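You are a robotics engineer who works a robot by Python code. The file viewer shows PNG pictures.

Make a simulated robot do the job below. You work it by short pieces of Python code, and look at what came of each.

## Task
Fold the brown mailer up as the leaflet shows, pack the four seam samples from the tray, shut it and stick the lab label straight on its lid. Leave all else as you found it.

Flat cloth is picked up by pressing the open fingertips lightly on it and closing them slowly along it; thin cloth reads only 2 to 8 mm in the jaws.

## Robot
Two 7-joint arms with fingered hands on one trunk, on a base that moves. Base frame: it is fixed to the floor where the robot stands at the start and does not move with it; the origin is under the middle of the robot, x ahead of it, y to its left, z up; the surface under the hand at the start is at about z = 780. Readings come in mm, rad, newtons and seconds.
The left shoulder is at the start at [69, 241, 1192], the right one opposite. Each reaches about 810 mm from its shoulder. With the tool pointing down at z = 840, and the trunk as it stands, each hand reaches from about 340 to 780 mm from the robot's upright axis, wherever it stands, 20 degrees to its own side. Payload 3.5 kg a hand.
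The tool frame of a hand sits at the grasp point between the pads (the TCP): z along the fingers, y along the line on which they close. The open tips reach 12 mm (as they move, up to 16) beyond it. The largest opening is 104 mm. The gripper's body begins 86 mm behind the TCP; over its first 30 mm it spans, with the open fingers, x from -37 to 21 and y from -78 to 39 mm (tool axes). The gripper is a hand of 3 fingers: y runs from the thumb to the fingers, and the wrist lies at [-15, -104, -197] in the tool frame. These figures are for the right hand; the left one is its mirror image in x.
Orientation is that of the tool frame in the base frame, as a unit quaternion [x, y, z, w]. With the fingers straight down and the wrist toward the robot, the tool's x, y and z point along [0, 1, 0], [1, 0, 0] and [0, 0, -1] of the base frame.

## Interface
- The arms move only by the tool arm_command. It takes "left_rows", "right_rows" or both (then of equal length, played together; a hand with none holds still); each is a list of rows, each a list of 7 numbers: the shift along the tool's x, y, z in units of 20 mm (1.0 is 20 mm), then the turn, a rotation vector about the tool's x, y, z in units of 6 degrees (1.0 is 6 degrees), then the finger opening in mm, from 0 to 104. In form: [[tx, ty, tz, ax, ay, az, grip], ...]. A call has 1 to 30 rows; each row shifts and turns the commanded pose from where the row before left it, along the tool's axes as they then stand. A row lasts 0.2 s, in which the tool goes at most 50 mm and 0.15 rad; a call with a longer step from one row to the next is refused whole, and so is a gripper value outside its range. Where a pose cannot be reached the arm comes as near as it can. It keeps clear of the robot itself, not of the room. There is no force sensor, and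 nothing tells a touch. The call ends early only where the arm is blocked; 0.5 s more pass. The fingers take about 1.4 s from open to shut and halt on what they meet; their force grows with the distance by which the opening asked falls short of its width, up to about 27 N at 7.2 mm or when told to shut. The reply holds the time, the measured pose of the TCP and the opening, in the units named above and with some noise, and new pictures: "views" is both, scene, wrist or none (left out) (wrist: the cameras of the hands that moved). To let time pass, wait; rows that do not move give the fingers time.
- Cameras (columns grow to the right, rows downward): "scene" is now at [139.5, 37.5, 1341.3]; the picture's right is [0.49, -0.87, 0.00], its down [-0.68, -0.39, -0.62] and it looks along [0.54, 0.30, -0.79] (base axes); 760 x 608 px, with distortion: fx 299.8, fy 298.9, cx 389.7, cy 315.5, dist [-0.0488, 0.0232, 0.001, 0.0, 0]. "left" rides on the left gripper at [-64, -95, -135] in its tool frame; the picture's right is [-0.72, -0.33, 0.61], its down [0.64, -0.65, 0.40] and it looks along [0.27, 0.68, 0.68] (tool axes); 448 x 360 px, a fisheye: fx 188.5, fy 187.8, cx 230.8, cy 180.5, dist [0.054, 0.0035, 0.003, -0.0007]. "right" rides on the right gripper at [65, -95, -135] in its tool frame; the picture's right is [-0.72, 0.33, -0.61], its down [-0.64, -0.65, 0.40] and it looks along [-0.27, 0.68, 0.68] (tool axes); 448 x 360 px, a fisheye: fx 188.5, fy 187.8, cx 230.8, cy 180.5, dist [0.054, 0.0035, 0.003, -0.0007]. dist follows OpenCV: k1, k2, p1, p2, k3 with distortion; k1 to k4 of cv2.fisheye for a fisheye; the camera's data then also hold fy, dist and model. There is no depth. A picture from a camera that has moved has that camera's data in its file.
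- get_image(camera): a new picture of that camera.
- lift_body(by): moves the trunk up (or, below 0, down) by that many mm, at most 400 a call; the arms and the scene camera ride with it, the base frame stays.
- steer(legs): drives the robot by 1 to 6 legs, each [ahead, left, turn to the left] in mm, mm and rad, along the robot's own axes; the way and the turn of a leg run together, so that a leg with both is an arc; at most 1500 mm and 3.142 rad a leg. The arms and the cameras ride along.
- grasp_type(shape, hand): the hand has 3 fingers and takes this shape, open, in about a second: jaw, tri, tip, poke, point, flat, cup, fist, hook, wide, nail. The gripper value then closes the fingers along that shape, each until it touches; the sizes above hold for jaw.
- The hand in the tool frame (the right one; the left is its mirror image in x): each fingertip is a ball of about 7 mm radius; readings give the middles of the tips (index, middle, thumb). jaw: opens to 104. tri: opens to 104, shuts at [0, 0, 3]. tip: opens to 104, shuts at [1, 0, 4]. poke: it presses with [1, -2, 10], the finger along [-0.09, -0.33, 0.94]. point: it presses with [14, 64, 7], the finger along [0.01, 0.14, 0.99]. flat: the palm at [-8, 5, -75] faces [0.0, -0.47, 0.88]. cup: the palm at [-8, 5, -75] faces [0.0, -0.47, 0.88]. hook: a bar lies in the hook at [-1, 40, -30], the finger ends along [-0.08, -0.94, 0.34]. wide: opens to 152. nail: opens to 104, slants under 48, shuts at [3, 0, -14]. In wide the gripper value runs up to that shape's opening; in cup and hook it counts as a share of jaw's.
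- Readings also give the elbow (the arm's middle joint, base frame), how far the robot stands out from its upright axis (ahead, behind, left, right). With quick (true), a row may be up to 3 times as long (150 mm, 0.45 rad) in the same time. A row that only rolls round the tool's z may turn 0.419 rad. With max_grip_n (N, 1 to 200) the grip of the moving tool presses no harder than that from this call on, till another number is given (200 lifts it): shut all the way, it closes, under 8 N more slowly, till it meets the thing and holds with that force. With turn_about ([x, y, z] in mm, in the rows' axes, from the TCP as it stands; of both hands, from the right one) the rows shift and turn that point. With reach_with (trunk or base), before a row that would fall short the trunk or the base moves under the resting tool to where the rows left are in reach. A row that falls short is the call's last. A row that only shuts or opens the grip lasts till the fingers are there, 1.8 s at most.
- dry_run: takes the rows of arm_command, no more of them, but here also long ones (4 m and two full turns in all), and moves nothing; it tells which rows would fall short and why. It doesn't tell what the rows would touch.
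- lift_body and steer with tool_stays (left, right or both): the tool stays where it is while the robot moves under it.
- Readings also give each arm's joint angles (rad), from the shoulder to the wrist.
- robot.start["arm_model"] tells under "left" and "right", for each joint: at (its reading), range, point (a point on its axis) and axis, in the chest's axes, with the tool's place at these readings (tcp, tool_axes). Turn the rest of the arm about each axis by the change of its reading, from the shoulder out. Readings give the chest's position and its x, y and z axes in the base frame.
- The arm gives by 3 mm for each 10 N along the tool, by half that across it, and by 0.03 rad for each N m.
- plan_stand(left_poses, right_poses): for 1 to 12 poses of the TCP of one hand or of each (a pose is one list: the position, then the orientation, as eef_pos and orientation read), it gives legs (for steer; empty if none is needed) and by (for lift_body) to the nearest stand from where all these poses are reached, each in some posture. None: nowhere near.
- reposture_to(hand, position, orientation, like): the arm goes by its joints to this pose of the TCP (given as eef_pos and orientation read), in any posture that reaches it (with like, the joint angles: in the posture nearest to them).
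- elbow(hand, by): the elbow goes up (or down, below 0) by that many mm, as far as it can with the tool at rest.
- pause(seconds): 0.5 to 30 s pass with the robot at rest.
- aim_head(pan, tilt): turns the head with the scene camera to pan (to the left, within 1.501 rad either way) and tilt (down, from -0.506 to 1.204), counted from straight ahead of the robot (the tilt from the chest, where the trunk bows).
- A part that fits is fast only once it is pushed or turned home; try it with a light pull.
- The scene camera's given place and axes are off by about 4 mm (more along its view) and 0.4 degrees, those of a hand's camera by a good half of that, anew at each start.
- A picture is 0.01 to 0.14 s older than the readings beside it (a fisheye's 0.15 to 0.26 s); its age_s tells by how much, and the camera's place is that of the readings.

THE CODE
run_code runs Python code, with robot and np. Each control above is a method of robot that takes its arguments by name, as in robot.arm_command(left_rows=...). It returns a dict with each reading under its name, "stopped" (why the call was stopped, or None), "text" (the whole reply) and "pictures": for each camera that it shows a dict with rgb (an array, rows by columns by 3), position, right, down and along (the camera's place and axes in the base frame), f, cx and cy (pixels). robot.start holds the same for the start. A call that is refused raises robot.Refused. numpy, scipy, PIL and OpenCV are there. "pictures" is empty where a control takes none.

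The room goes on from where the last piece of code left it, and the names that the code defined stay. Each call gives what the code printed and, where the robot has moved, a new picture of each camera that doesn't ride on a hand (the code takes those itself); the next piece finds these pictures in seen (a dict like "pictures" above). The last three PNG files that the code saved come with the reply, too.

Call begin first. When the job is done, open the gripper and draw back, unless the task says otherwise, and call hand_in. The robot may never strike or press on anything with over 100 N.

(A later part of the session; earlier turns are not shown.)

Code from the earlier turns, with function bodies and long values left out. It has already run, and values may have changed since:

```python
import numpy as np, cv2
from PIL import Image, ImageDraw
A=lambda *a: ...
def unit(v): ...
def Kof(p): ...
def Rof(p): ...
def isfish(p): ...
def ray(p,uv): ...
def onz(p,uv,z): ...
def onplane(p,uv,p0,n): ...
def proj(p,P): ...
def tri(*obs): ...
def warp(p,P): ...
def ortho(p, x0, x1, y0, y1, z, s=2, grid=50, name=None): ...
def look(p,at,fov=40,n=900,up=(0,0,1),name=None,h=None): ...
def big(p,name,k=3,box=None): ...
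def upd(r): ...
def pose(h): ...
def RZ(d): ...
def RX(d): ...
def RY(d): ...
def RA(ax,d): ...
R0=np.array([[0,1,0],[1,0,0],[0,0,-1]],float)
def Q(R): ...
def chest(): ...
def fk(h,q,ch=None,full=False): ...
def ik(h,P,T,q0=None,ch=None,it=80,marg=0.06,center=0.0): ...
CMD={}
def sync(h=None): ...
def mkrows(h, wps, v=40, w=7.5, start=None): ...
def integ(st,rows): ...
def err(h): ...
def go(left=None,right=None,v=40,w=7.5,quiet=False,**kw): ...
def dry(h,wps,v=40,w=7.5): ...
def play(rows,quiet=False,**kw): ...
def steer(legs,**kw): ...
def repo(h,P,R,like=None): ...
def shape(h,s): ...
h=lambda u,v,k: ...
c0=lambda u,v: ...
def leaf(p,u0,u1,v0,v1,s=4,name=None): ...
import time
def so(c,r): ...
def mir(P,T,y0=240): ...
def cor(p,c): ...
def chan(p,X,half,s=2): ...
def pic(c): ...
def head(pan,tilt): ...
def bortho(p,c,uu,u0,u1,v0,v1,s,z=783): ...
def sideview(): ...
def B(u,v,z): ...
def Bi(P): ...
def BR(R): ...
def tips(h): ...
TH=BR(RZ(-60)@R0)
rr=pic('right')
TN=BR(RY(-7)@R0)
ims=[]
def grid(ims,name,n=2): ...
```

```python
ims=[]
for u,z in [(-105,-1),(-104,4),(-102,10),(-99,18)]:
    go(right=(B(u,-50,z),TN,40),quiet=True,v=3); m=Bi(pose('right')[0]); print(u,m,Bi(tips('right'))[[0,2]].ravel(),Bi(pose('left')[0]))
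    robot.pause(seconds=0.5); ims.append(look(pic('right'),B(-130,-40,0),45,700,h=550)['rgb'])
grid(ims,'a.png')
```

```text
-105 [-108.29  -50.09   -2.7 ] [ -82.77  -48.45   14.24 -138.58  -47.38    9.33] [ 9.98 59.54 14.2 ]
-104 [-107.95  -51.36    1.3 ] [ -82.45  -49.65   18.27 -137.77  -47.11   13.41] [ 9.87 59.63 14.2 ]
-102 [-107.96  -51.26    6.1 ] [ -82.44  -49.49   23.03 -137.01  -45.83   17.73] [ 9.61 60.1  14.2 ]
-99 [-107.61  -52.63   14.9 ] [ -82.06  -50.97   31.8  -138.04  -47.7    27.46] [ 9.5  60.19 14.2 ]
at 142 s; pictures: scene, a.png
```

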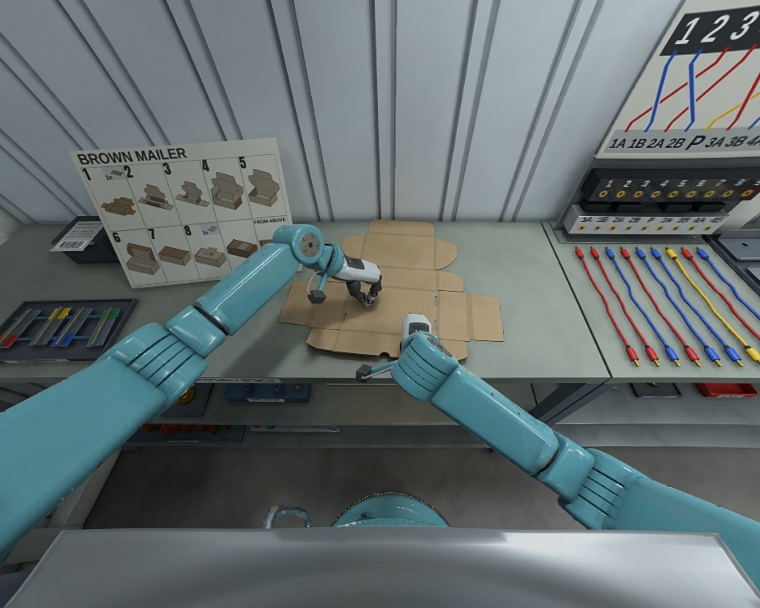

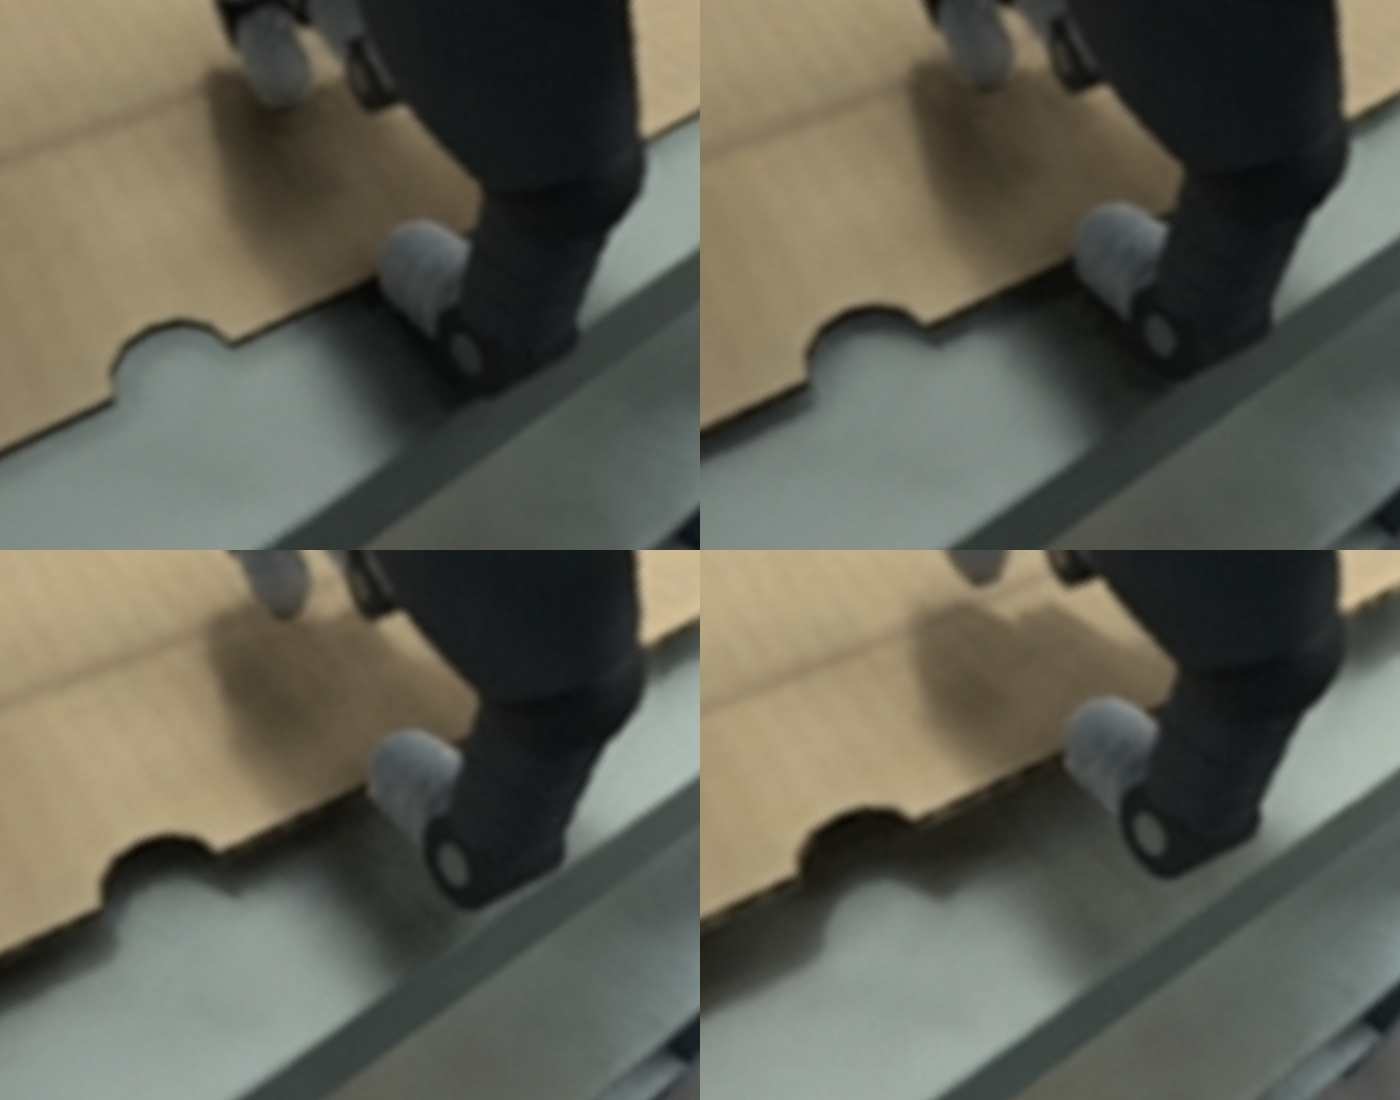

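```python
thb=A(0.5,-29,-15.5)
def at(Pt,T,off): return A(Pt)-T@A(off)
wps=[]
for a in [24,30,36,42,48,54,58]:
    wps.append((at(B(-64.5-73*np.cos(np.radians(a)),-50,2+73*np.sin(np.radians(a))),TN,thb),TN,40,2))
go(right=wps); robot.pause(seconds=0.5)
ims=[look(pic('right'),B(-90,0,30),70,800,h=600)['rgb'],look(pic('left'),B(-70,40,20),70,800,h=600)['rgb']]
print(Bi(tips('right')))
P,T=CMD['right']; go(right=[(P+A(-15,0,25),T),(P+A(-30,-60,50),T)]); robot.pause(seconds=1)
rr=pic('right'); ll=pic('left')
ims+=[look(rr,B(-90,0,30),70,800,h=600)['rgb'],look(ll,B(-70,40,20),70,800,h=600)['rgb']]
grid(ims,'a.png')
```

```text
right [536.3 198.1 835.4] err [-1.72  0.91  3.34] [0.31 0.25 0.1 ] g 41.3
[[ -48.84  -48.23   72.41]
 [ -83.79  -59.53  101.66]
 [-103.5   -45.8    67.99]]
right [507.  137.3 882. ] err [-1.02  0.11 -0.06] [ 0.14 -0.07 -0.07] g 40.7
at 148 s; pictures: scene, a.png
```

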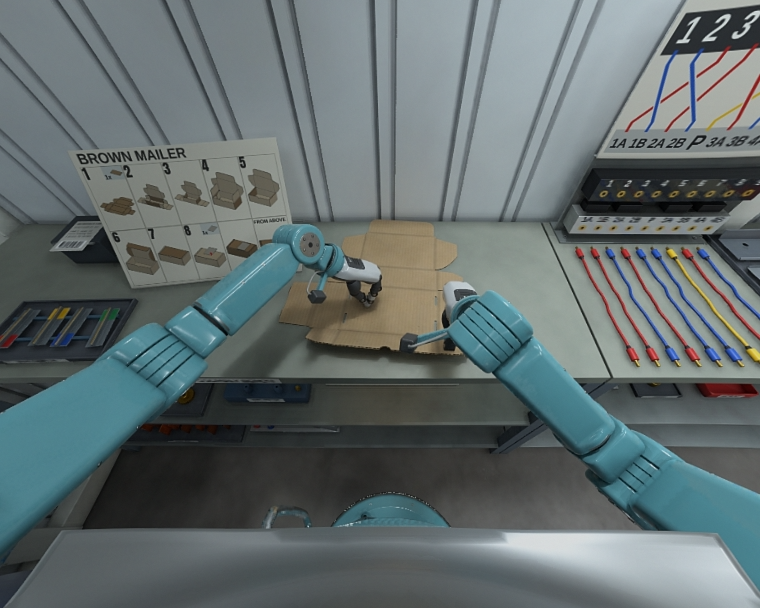

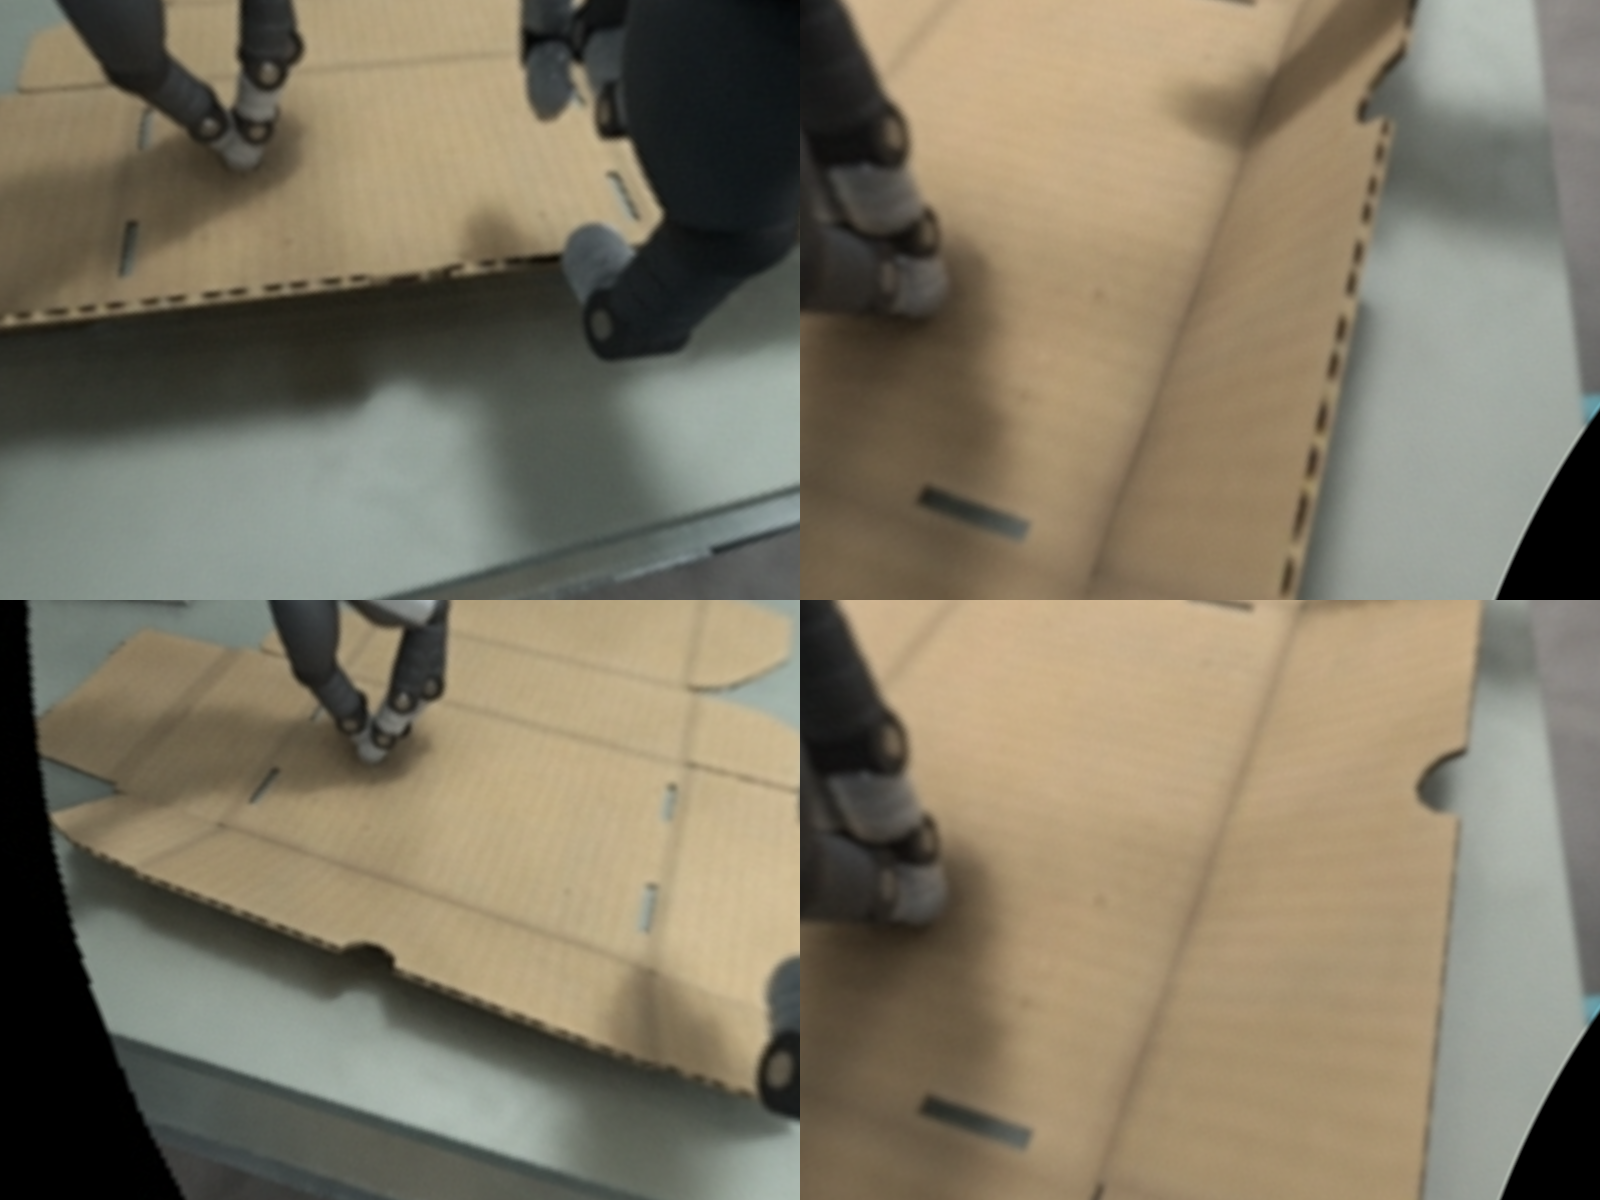

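```python
lib4=r'''
from scipy.optimize import least_squares, minimize
from matplotlib.path import Path as MPath
'''
try: exec(lib4); print('mpl ok')
except Exception as e: print(e)
lib4=r'''
from scipy.optimize import least_squares, minimize
HZ=1.7
PAN={}
def _mk():
    def add(n,par,h0,ax,poly): PAN[n]=dict(par=par,h0=A(h0[0],h0[1],0),ax=A(ax[0],ax[1],0),poly=np.c_[A(poly),np.zeros(len(poly))])
    add('B',None,(0,0),(1,0),[(-67,-108.5),(67,-108.5),(67,108.5),(-67,108.5)])
    add('F','B',(-67,0),(0,1),[(-67,-104.5),(-67,104.5),(-134.3,104.5),(-134.3,11),(-126.5,8),(-123.3,0),(-126.5,-8),(-134.3,-11),(-134.3,-104.5)])
    add('K','B',(67,0),(0,-1),[(67,-104.5),(135.2,-104.5),(135.2,104.5),(67,104.5)])
    add('D','K',(135.2,0),(0,-1),[(135.2,-97),(266.2,-97),(266.2,97),(135.2,97)])
    add('T','D',(266.2,0),(0,-1),[(266.2,-93),(310,-93),(322,-87),(327.5,-75),(327.5,75),(322,87),(310,93),(266.2,93)])
    for s,n in((1,'L'),(-1,'R')):
        m=lambda L:[(a,b*s) for a,b in L]
        add('F'+n,'F',(0,104.5*s),(s,0),m([(-69,104.5),(-69,167),(-116.5,167),(-130,141),(-132,104.5)]))
        add('K'+n,'K',(0,104.5*s),(s,0),m([(70,104.5),(70,167),(117,167),(130.5,141),(132.5,104.5)]))
        add('W'+n,'D',(0,97*s),(s,0),m([(137,97),(139,108),(150,124),(168,141),(192,156),(238,156),(259,97)]))
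        add('S'+n,'B',(0,108.5*s),(s,0),m([(-67,108.5),(67,108.5),(67,176.5),(-67,176.5)]))
        add('P'+n,'S'+n,(0,176.5*s),(s,0),m([(-64,176.5),(64,176.5),(64,184),(-64,184)]))
        add('I'+n,'P'+n,(0,184*s),(s,0),m([(-63.5,184),(63.5,184),(61,250),(47,250),(46,253),(24,253),(23,250),(-23,250),(-24,253),(-46,253),(-47,250),(-61,250)]))
_mk()
MS={k:0. for k in PAN if k!='B'}; MS.update(x=615.6,y=239.5,yaw=-6.25,z=0.,pitch=0.,roll=0.)
def _ra(ax,d):
    d=np.radians(d); Kx=np.array([[0,-ax[2],ax[1]],[ax[2],0,-ax[0]],[-ax[1],ax[0],0]]); return np.eye(3)+np.sin(d)*Kx+(1-np.cos(d))*Kx@Kx
def frames(ms=None):
    ms=ms or MS
    Fr={'B':(_ra((0,0,1),ms['yaw'])@_ra((0,1,0),ms['pitch'])@_ra((1,0,0),ms['roll']),A(ms['x'],ms['y'],780+HZ+ms['z']))}
    for n,p in PAN.items():
        if n=='B': continue
        R,t=Fr[p['par']]; Ri=_ra(p['ax'],ms[n]); Fr[n]=(R@Ri,R@(p['h0']-Ri@p['h0'])+t)
    return Fr
def PP(n,u,v,w=0,ms=None,**kw):
    m=dict(ms or MS); m.update(kw); R,t=frames(m)[n]; return R@A(u,v,w)+t
def B(u,v,z): return A(MS['x'],MS['y'],780)+RZ(MS['yaw'])@A(u,v,z)
def Bi(P): return (A(P)-A(MS['x'],MS['y'],780))@RZ(MS['yaw'])
def BR(R): return RZ(MS['yaw'])@R
SAM={}
def _sam():
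    for n,p in PAN.items():
        pts=[];tg=[];cr=[]; poly=p['poly']
        for a,b in zip(poly,np.roll(poly,-1,0)):
            L=np.linalg.norm(b-a); k=max(1,int(round(L/5)))
            for i in range(k):
                q=a+(b-a)*(i+.5)/k
                def onh(m):
                    h=PAN[m]; return np.linalg.norm(np.cross(q-h['h0'],h['ax']))<0.3
                if n!='B' and onh(n): continue
                c=[m for m in PAN if PAN[m]['par']==n and onh(m)]
                pts.append(q); tg.append((b-a)/L); cr.append(bool(c))
        if n=='B':
            for su in(-35,35):
                for sv in(-102.3,102.3):
                    for dv in(-2.5,2.5):
                        for du in(-9,-3,3,9): pts.append(A(su+du,sv+dv,0)); tg.append(A(1,0,0)); cr.append(False)
                    for du in(-14,14): pts.append(A(su+du,sv,0)); tg.append(A(0,1,0)); cr.append(False)
        SAM[n]=(np.array(pts).reshape(-1,3),np.array(tg).reshape(-1,3),np.array(cr,bool))
_sam()
def inpoly(q,poly):
    x,y=q[:,0:1],q[:,1:2]; a=poly[None]; b=np.roll(poly,-1,0)[None]
    c=((a[...,1]>y)!=(b[...,1]>y))&(x<(b[...,0]-a[...,0])*(y-a[...,1])/(b[...,1]-a[...,1]+1e-12)+a[...,0])
    return c.sum(1)%2==1
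def samples(ms,cam=None):
    Fr=frames(ms); Ps=[];Ts=[];Cs=[];Ns=[]
    for n,(p,t,c) in SAM.items():
        R,o=Fr[n]; w=0
        if cam is not None: w=1.5*np.sign((cam-(R@PAN[n]['poly'][0]+o))@R[:,2])
        Ps.append((p+A(0,0,w))@R.T+o); Ts.append(t@R.T); Cs.append(c); Ns+=[n]*len(p)
    P=np.vstack(Ps); T=np.vstack(Ts); C=np.concatenate(Cs); N=np.array(Ns); vis=np.ones(len(P),bool)
    if cam is not None:
        for n,p in PAN.items():
            R,o=Fr[n]; c=(cam-o)@R; q=(P-o)@R; den=c[2]-q[:,2]; s=-q[:,2]/np.where(np.abs(den)<1e-6,1e-6,den)
            m=(s>0.004)&(s<1)&(N!=n)
            if m.any():
                i=np.where(m)[0]; vis[i[inpoly(q[i]+(c-q[i])*s[i,None],p['poly'])]]=False
    return P,T,C,N,vis
def draw(v,ms=None,hidden=False):
    im=np.ascontiguousarray(v['rgb']).copy(); P,T,C,N,vis=samples(ms or MS,v['position'])
    a=proj(v,P-T*0.9); b=proj(v,P+T*0.9); fr=(P-v['position'])@v['along']>20
    for i in range(len(P)):
        if fr[i] and (vis[i] or hidden) and abs(a[i]).max()<5000:
            cv2.line(im,tuple(int(x*8) for x in a[i]),tuple(int(x*8) for x in b[i]),((0,255,255) if C[i] else (255,0,0)) if vis[i] else (80,80,255),1,cv2.LINE_AA,3)
    return im
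def prep(p,sig):
    im=cv2.GaussianBlur(p['rgb'].astype(np.float32),(0,0),sig); L=im.sum(-1)
    br=(im[...,0]-im[...,2])/(L+30)
    mask=cv2.dilate((br>0.06).astype(np.uint8),np.ones((5,5))).astype(np.float32)
    mask*=cv2.erode((cv2.dilate(L,np.ones((3,3)))>25).astype(np.uint8),np.ones((7,7)))
    ch=np.stack([br*6,np.log(L+60)*1.2],-1)
    gx=cv2.Sobel(ch,cv2.CV_32F,1,0)/8*sig; gy=cv2.Sobel(ch,cv2.CV_32F,0,1)/8*sig
    return np.concatenate([gx,gy],-1)*mask[...,None]
def score(ms,pics,G,only=None):
    s=0
    for p,g in zip(pics,G):
        P,T,C,N,vis=samples(ms,p['position'])
        if only is not None: vis=vis&np.isin(N,only)
        if not vis.any(): continue
        P=P[vis];T=T[vis]; a=proj(p,P); d=proj(p,P+T)-a; ln=np.linalg.norm(d,axis=1)+1e-9; d/=ln[:,None]
        v=cv2.remap(g,a[:,:1].astype(np.float32),a[:,1:].astype(np.float32),cv2.INTER_LINEAR)[:,0]
        gn=np.linalg.norm(-v[:,:2]*d[:,1:]+v[:,2:]*d[:,:1],axis=1); gt=np.linalg.norm(v[:,:2]*d[:,:1]+v[:,2:]*d[:,1:],axis=1)
        e=np.maximum(gn-1.5*gt,0); s+=(e/(e+0.08)*np.minimum(ln,1)).sum()
    return s
def desc(n): return [n]+[d for m in PAN if PAN[m]['par']==n for d in desc(m)]
def fit(pics,keys,rng=25,pos=6,rounds=2,quiet=False):
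    ms=dict(MS)
    for sig,f in [(1.8,1),(1.0,0.25),(0.8,0.1)][:rounds+1]:
        G=[prep(p,sig) for p in pics]
        for k in keys:
            r=(rng[k] if isinstance(rng,dict) and k in rng else (rng if not isinstance(rng,dict) else 20)) if k in PAN else (pos if k in('x','y','z') else pos/2)
            xs=ms[k]+np.linspace(-r,r,21 if f==1 else 11)*f; only=desc(k) if k in PAN else None
            sc=[score({**ms,k:x},pics,G,only) for x in xs]; ms[k]=float(xs[int(np.argmax(A(sc)-1e-3*np.abs(xs-ms[k])))])
    MS.update(ms)
    if not quiet: print({k:round(MS[k],1) for k in keys})
def grid(ims,name,n=2):
    ims=list(ims)
    while len(ims)%n: ims.append(ims[0]*0)
    Image.fromarray(np.vstack([np.hstack(ims[i:i+n]) for i in range(0,len(ims),n)])).save(name)
def snap():
    robot.pause(seconds=0.5); return [pic('scene'),pic('left'),pic('right')]
VW=[]
def show(pics,at=None,size=420,name='a.png',ov=True,n=800,h=620,both=False):
    at=B(0,0,40) if at is None else at; ims=[]; VW.clear()
    for p in pics:
        d=np.linalg.norm(at-p['position']); v=look(p,at,min(110,2*np.degrees(np.arctan(size/2/d))),n,h=h); VW.append(v)
        if both: ims.append(v['rgb'])
        ims.append(draw(v) if ov else v['rgb'])
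    grid(ims,name,2)
def fitclick(obs,keys):
    # obs: (view, (col,row), panel,u,v)
    def res(x):
        ms={**MS,**dict(zip(keys,x))}; Fr=frames(ms)
        return np.concatenate([proj(v,Fr[n][0]@A(u,w,0)+Fr[n][1])[0]-A(uv) for v,uv,n,u,w in obs]+[(x-x0)*0.02])
    x0=A([MS[k] for k in keys]); r=least_squares(res,x0); MS.update(dict(zip(keys,map(float,r.x)))); print({k:round(MS[k],1) for k in keys},'res',np.abs(r.fun).max().round(1))
'''
open('lib4.py','w').write(lib4); exec(lib4)
ps=snap(); MS['F']=25
t0=time.time(); fit(ps,['x','y','yaw','F','FL','FR']); print(time.time()-t0)
show(ps,size=560)
```

```text
No module named 'matplotlib'
{'x': 617.9, 'y': 240.0, 'yaw': -5.6, 'F': 28.5, 'FL': 0.5, 'FR': 0.5}
4.419842004776001
at 149 s; pictures: scene, a.png
```

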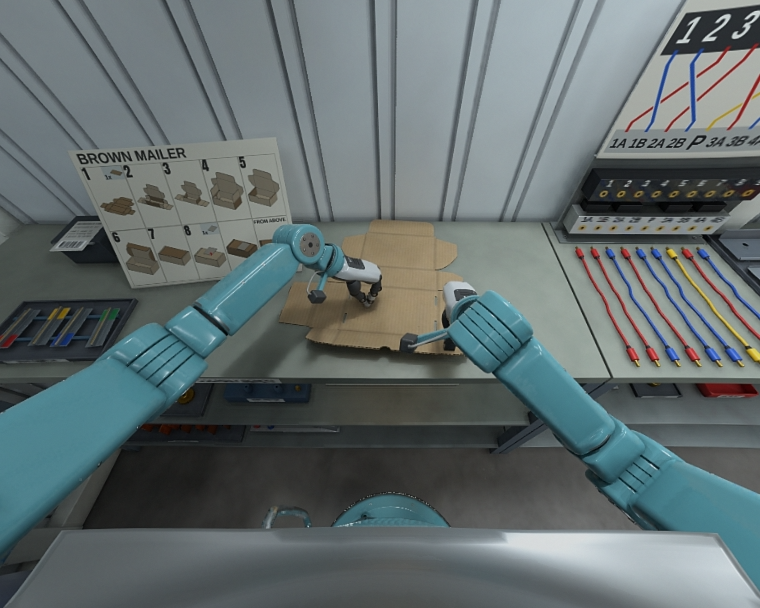

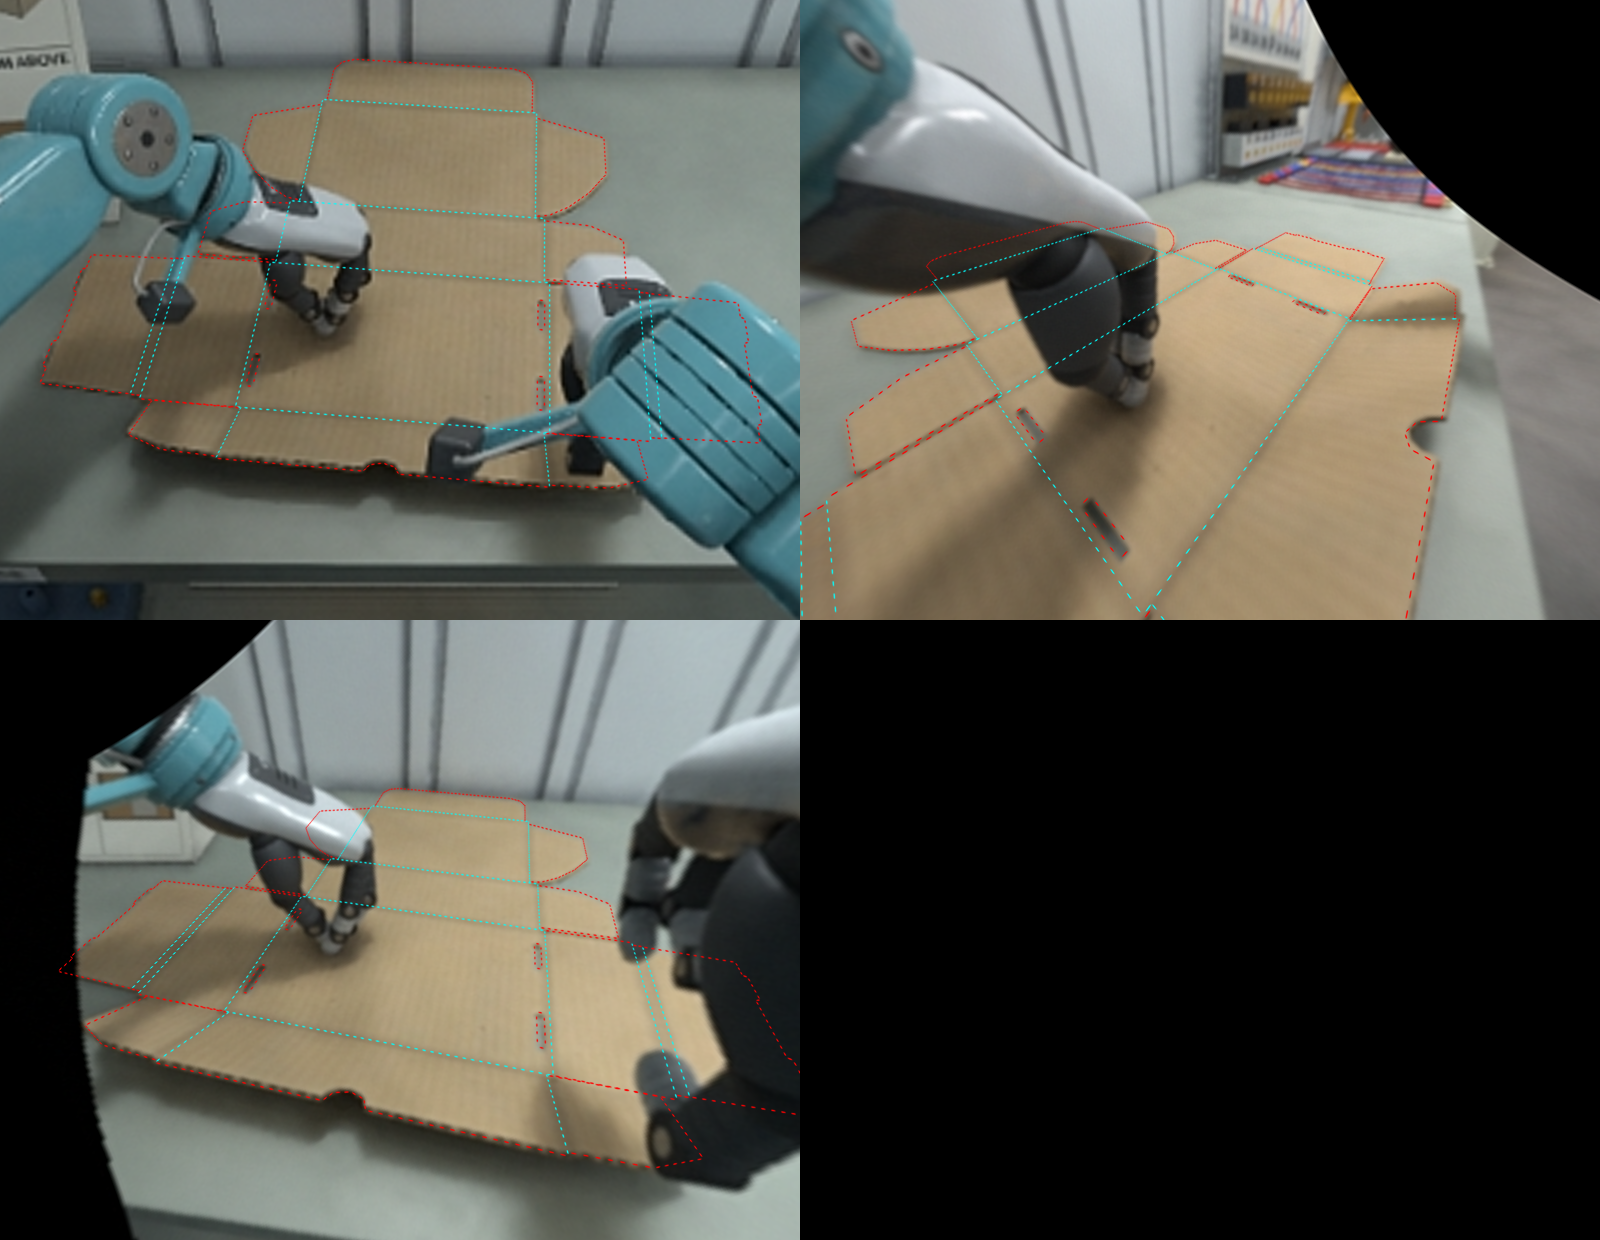

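```python
TH=BR(RZ(-80)@R0)
go(left=[(B(8,60,30),None,0),(B(35,40,30),TH,0),(B(35,40,18),TH,0),(B(35,40,11.5),TH,0,2)])
TN=BR(RY(-5)@R0)
def ball(n,u,v,side=-1,**kw): return PP(n,u,v,side*8.8,**kw)
p0=ball('F',-123,-45,F=22)
go(right=[(at(B(-160,-45,70),TN,thb),TN,40),(at(B(-155,-45,16),TN,thb),TN,40),(at(p0,TN,thb),TN,40,3)])
wps=[(at(ball('F',-123,-45,F=a),TN,thb),TN,40,1) for a in range(28,126,6)]
go(right=wps)
ps=snap(); MS['F']=124; fit(ps,['x','y','yaw','F']); show(ps,size=480)
```

```text
left [655.6 276.2 794. ] err [-1.01 -0.18  2.5 ] [-0.23  0.11  0.06] g 0.0
right [521.5 203.  782.2] err [-0.41 -0.66  0.59] [0.17 0.21 0.08] g 40.7
right [599.9 196.  821.5] err [-0.87  0.06  1.37] [0.33 0.2  0.17] g 41.5
{'x': 615.5, 'y': 239.5, 'yaw': -5.8, 'F': 129.0}
at 157 s; pictures: scene, a.png
```

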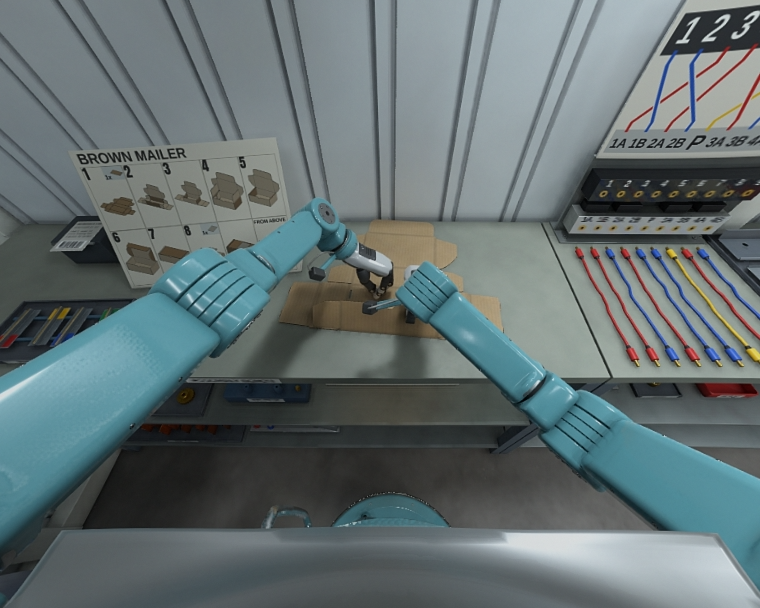

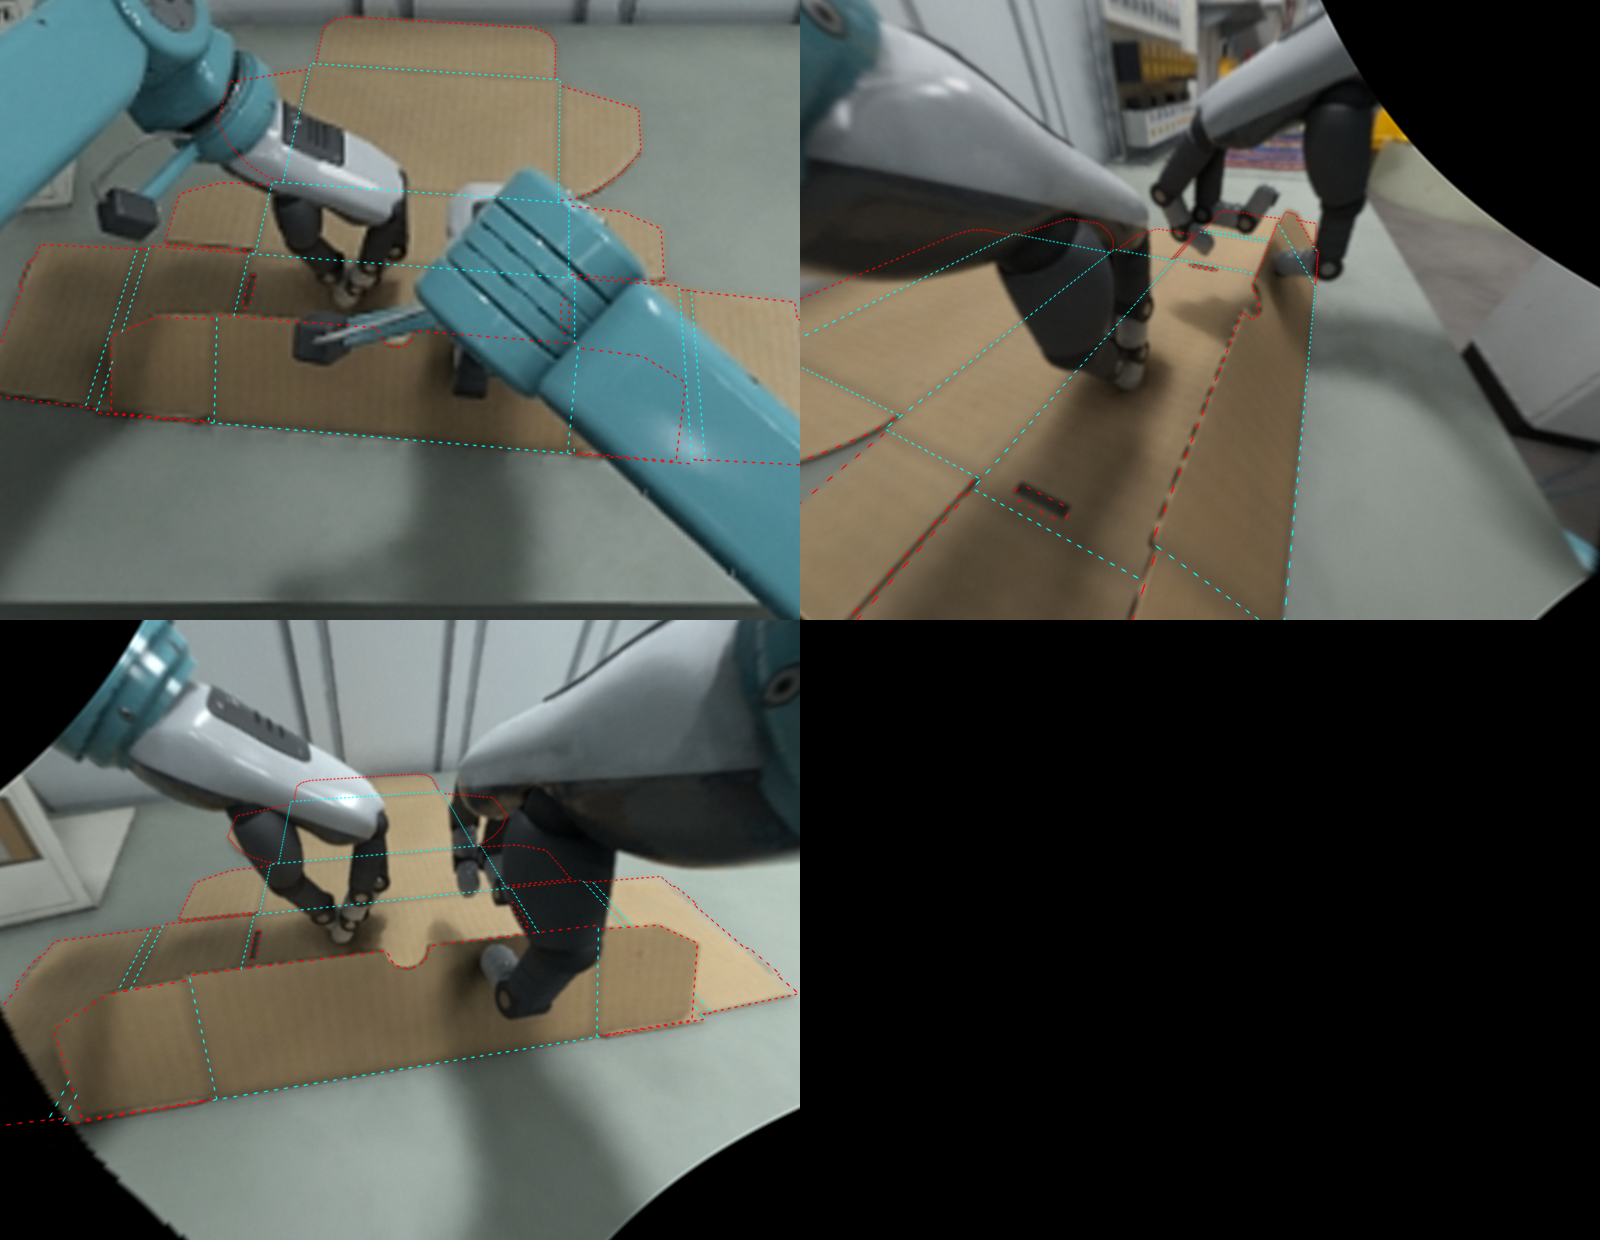

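```python
wps=[(at(ball('F',-123,-45,F=a),TN,thb),TN,40,1) for a in range(118,76,-8)]
go(right=wps); P,T=CMD['right']
go(right=[(P+A(0,0,45),T),(B(-100,-130,110),T)])
ps=snap(); MS['F']=95; fit(ps,['x','y','yaw','F']); 
robot.pause(seconds=10); ps=snap(); fit(ps,['F'],rng=8); show(ps,size=480)
```

```text
right [555.9 198.8 821.7] err [ 1.7  -1.26 -0.03] [0.25 0.12 0.09] g 40.7
right [501.6 116.8 890. ] err [-1.32 -3.41  0.  ] [0.25 0.28 0.09] g 40.7
{'x': 616.6, 'y': 238.5, 'yaw': -5.8, 'F': 85.0}
{'F': 85.0}
at 171 s; pictures: scene, a.png
```

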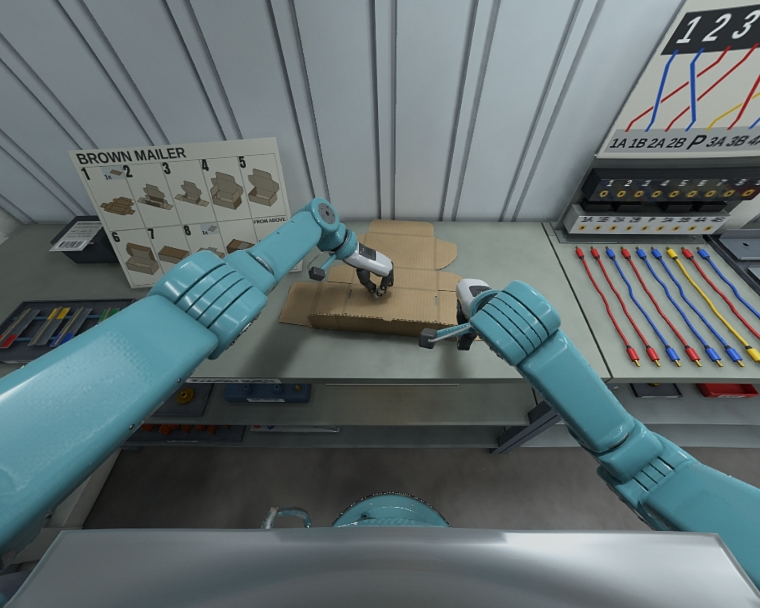

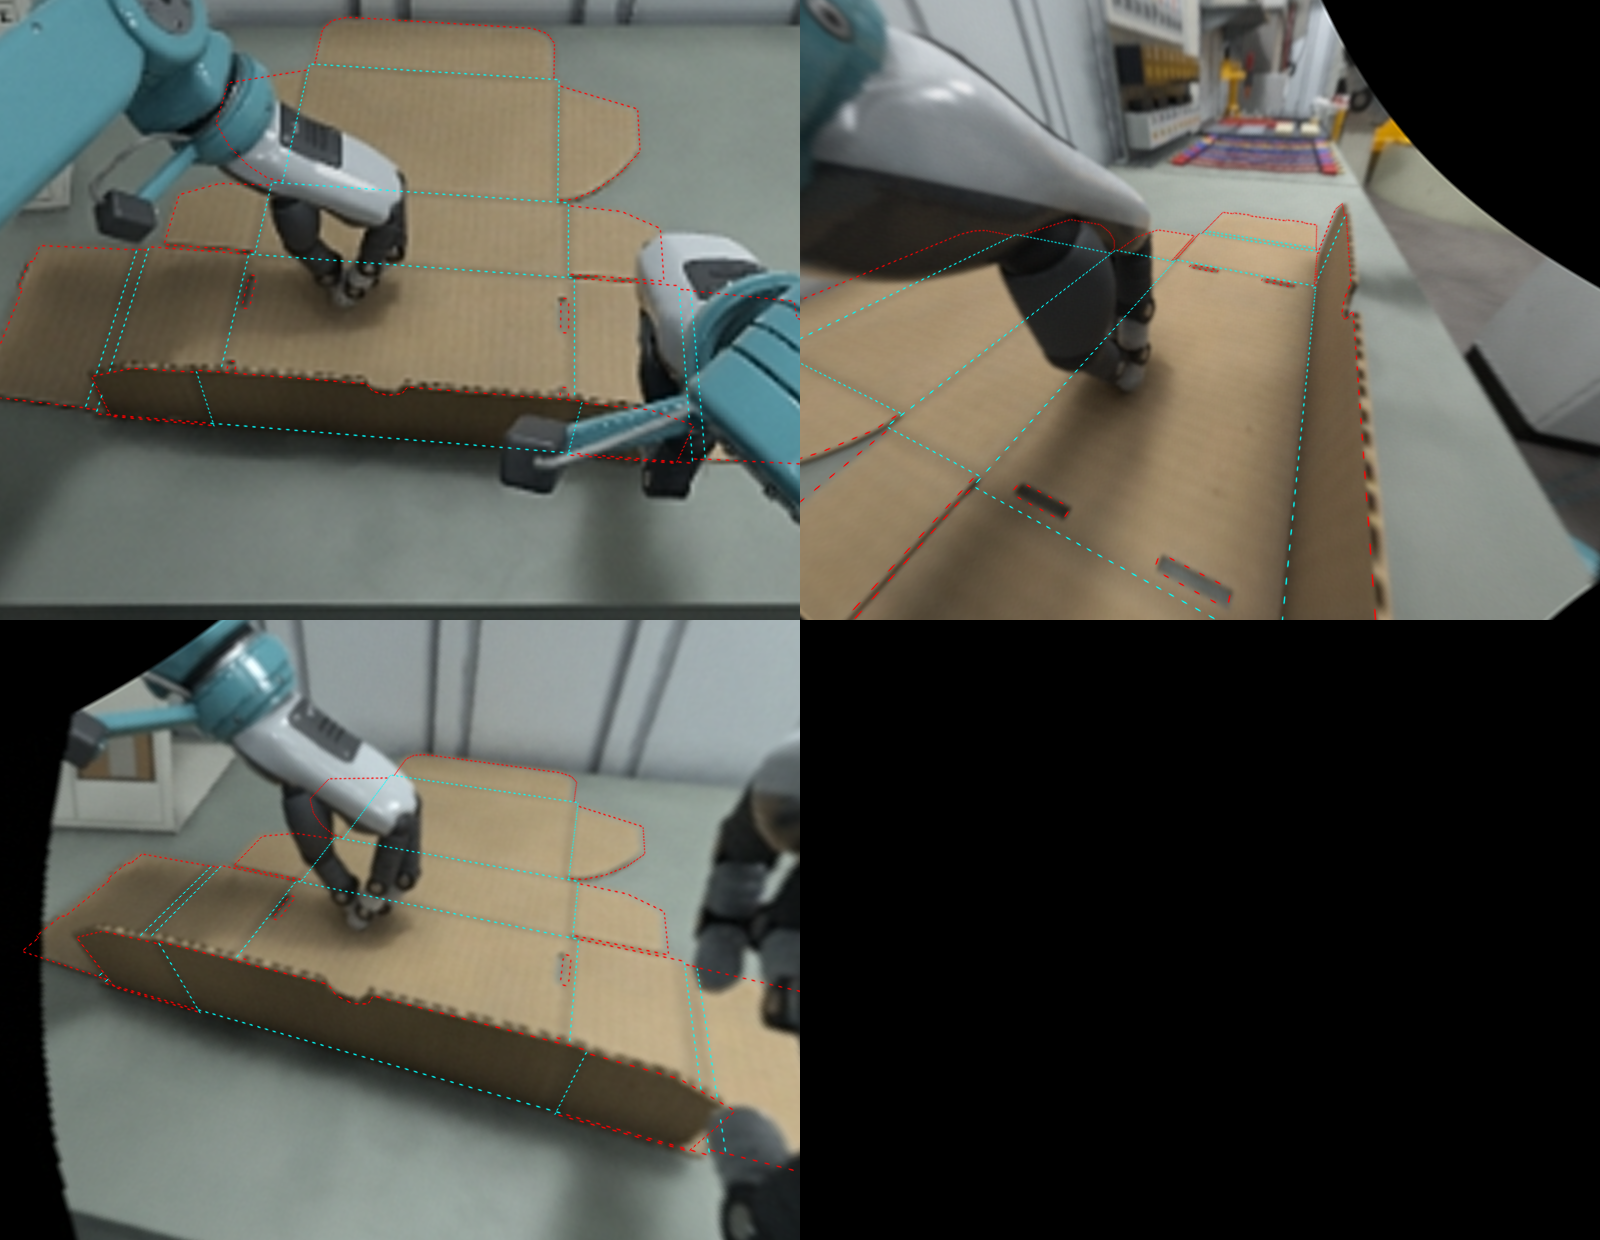

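```python
go(left=[(B(35,40,30),None,0),(B(20,75,30),BR(RZ(-60)@R0),0)])
shape('right','jaw'); go(right=(None,None,0))
go(right=[(B(20,-75,110),BR(RZ(60)@R0),0),(B(20,-75,30),None,0)])
go(left=[(B(20,75,17),None,0),(B(20,75,12),None,0,2)],right=[(B(20,-75,17),None,0),(B(20,-75,12),None,0,2)])
print(Bi(tips('left'))[:,2],Bi(tips('right'))[:,2])
old=dict(MS); MS.update(x=560,y=215,yaw=0)
go(left=[(B(20,75,12),BR(RZ(-60)@R0),0,8)],right=[(B(20,-75,12),BR(RZ(60)@R0),0,8)])
go(left=[(B(20,75,40),None,0),(B(20,150,130),None,0)],right=[(B(20,-75,40),None,0),(B(20,-150,130),None,0)])
ps=snap(); fit(ps,['x','y','yaw','F'],rng=8,pos=10); show(ps,size=560)
```

```text
left [645.4 313.  809.9] err [ 1.34  1.91 -0.1 ] [-0.22 -0.05  0.14] g 0.0
right jaw 93.9 [[5.2, 55.8, 3.7], [-11.6, 53.0, 4.7], [1.0, -57.9, 2.4]]
right [501.6 118.1 890.4] err [-1.32 -2.11  0.4 ] [0.25 0.28 0.09] g 0.0
right [631.6 160.9 807.1] err [ 2.62 -0.95 -2.9 ] [-0.15  0.29  0.13] g 0.0
left [644.1 311.7 795.3] err [0.04 0.61 3.3 ] [-0.09 -0.14  0.12] g 0.0
right [630.1 162.2 794.8] err [1.12 0.35 2.8 ] [-0.04 -0.11  0.13] g 0.0
[12.69 12.22 13.31] [10.89 12.12 14.3 ]
left [579.6 291.4 792.6] err [-0.4  1.4  0.6] [-0.25  0.05  0.02] g 0.0
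right [579.9 141.6 796. ] err [-0.1  1.6  4. ] [ 0.46 -0.48 -0.02] g 0.0
left [579.3 366.4 909. ] err [-0.7  1.4 -1. ] [-0.28  0.16 -0.09] g 0.0
right [580.1  65.  908.4] err [ 0.1 -0.  -1.6] [-0.    0.    0.09] g 0.0
{'x': 573.5, 'y': 228.5, 'yaw': 5.7, 'F': 95.8}
at 186 s; pictures: scene, a.png
```

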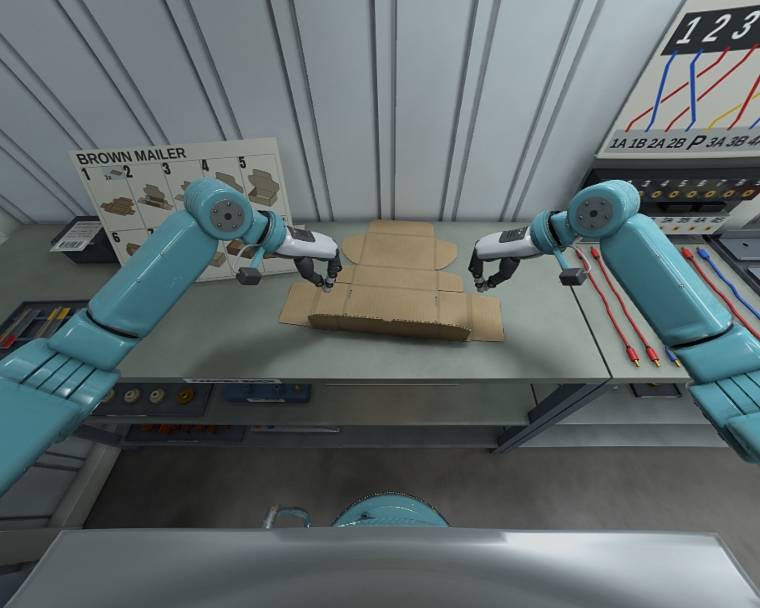

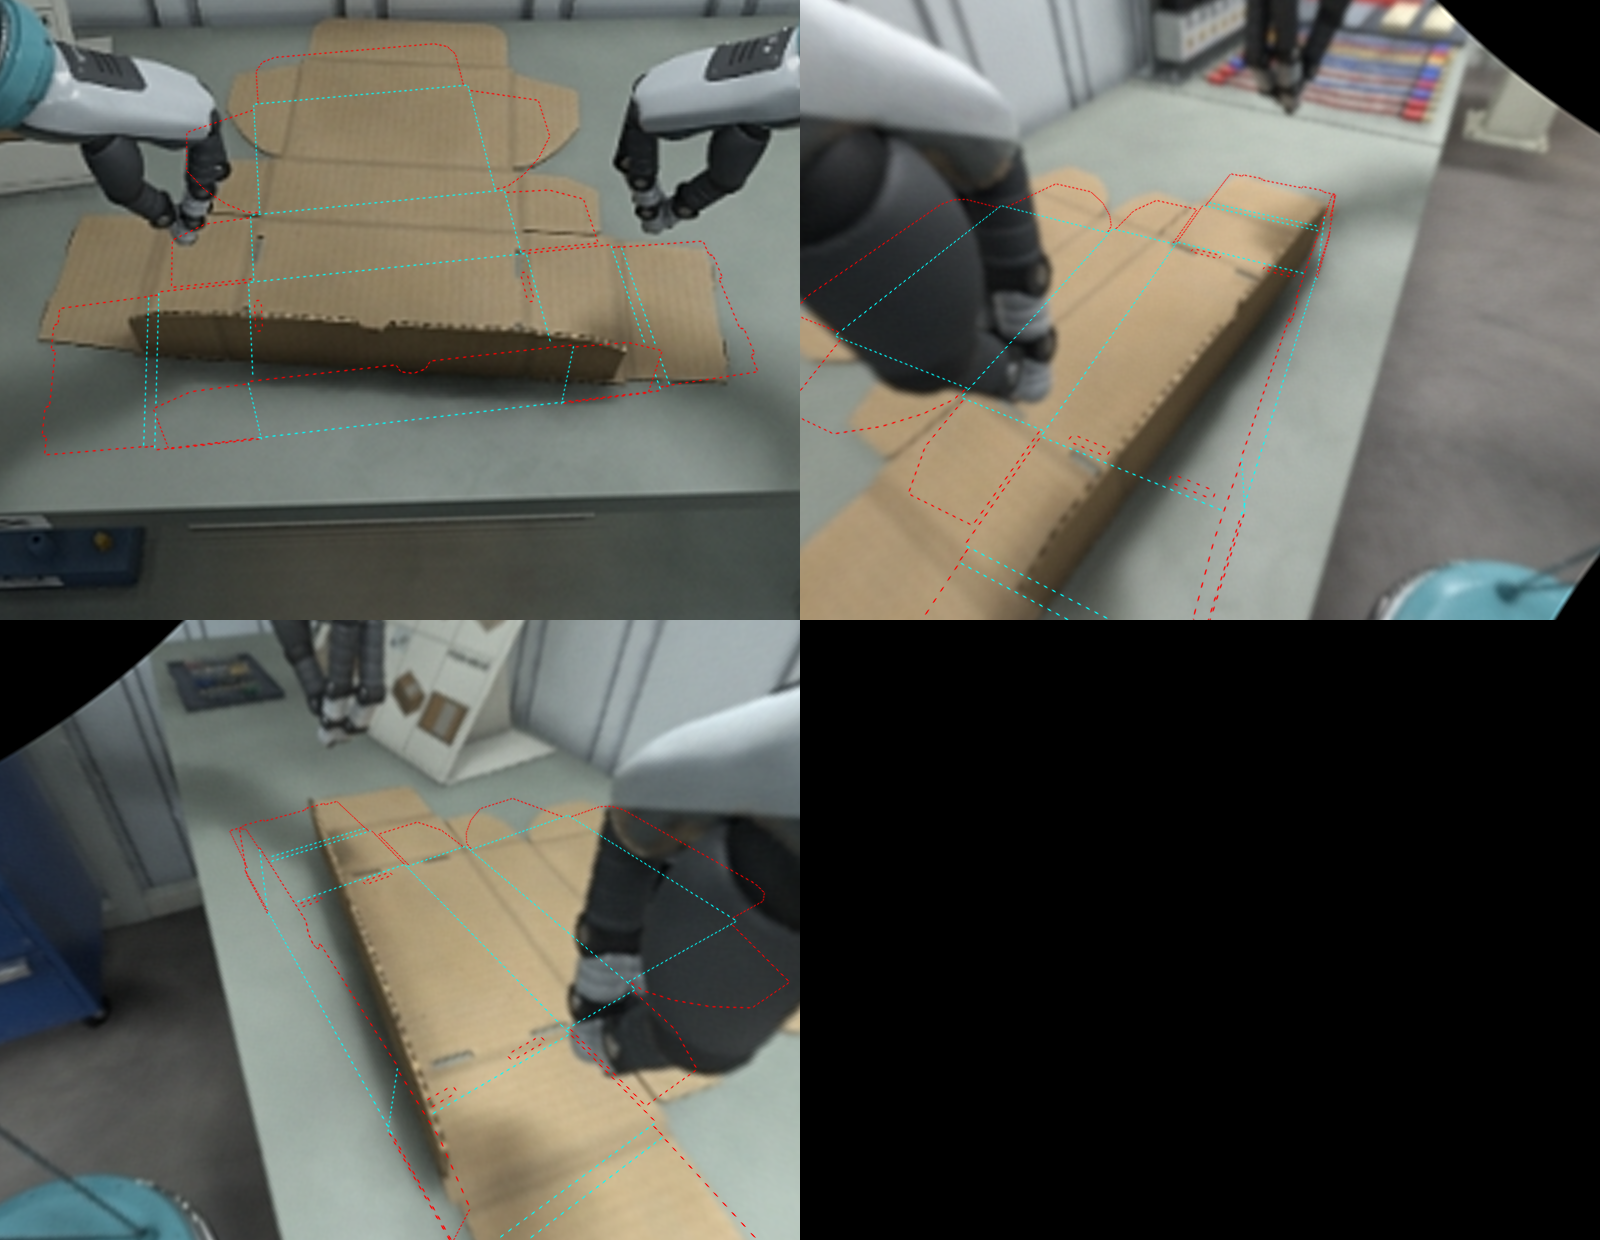

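```python
MS.update(old); fit(ps,['x','y','yaw','F'],rng=4,pos=4)
TLh,TRh=RZ(-45)@R0,RZ(45)@R0
go(left=[(B(15,110,100),BR(TLh),100),(None,None,100)],right=[(B(15,-110,100),BR(TRh),100),(None,None,100)])
go(left=[(B(10,110,20),None,100)],right=[(B(10,-110,20),None,100)])
print(Bi(tips('left')),Bi(tips('right')))
go(left=[(B(10,110,11),None,100,3)],right=[(B(10,-110,11),None,100,3)])
print(Bi(tips('left'))[:,2],Bi(tips('right'))[:,2])
old=dict(MS); MS.update(x=590,y=230,yaw=-3)
go(left=[(B(10,110,11),BR(TLh),100,6)],right=[(B(10,-110,11),BR(TRh),100,6)])
ps=snap(); show(ps,size=560)
```

```text
{'x': 615.0, 'y': 240.3, 'yaw': -5.7, 'F': 85.6}
left [641.9 350.6 879.1] err [ 1.01  2.32 -0.9 ] [0.22 0.08 0.23] g 90.8
right [619.8 128.4 880.7] err [ 0.8  -0.97  0.7 ] [ 0.11 -0.31  0.04] g 55.1
left [635.8 350.6 801.2] err [-0.11  1.82  1.2 ] [0.22 0.08 0.23] g 97.8
right [613.8 130.2 800.1] err [-0.23  0.33  0.1 ] [ 0.   -0.    0.14] g 96.8
[[ 45.44  67.48  17.58]
 [ 58.12  79.55  16.7 ]
 [-30.55 152.03  19.01]] [[  44.42  -66.62   16.2 ]
 [  56.82  -76.98   16.  ]
 [ -30.75 -149.96   18.8 ]]
left [634.9 350.  794.3] err [-1.01  1.22  3.3 ] [-0.46 -0.41 -0.03] g 97.0
right [613.7 129.9 793.7] err [-0.33  0.03  2.7 ] [ 0.16 -0.46  0.04] g 96.6
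[11.51 11.11 11.29] [10.22 10.08 11.94]
left [606.3 340.6 793.8] err [0.56 1.27 2.8 ] [-0.26 -0.59 -0.06] g 97.5
right [595.6 121.  794.1] err [1.37 1.37 3.1 ] [ 0.44 -0.7   0.2 ] g 96.4
at 192 s; pictures: scene, a.png
```

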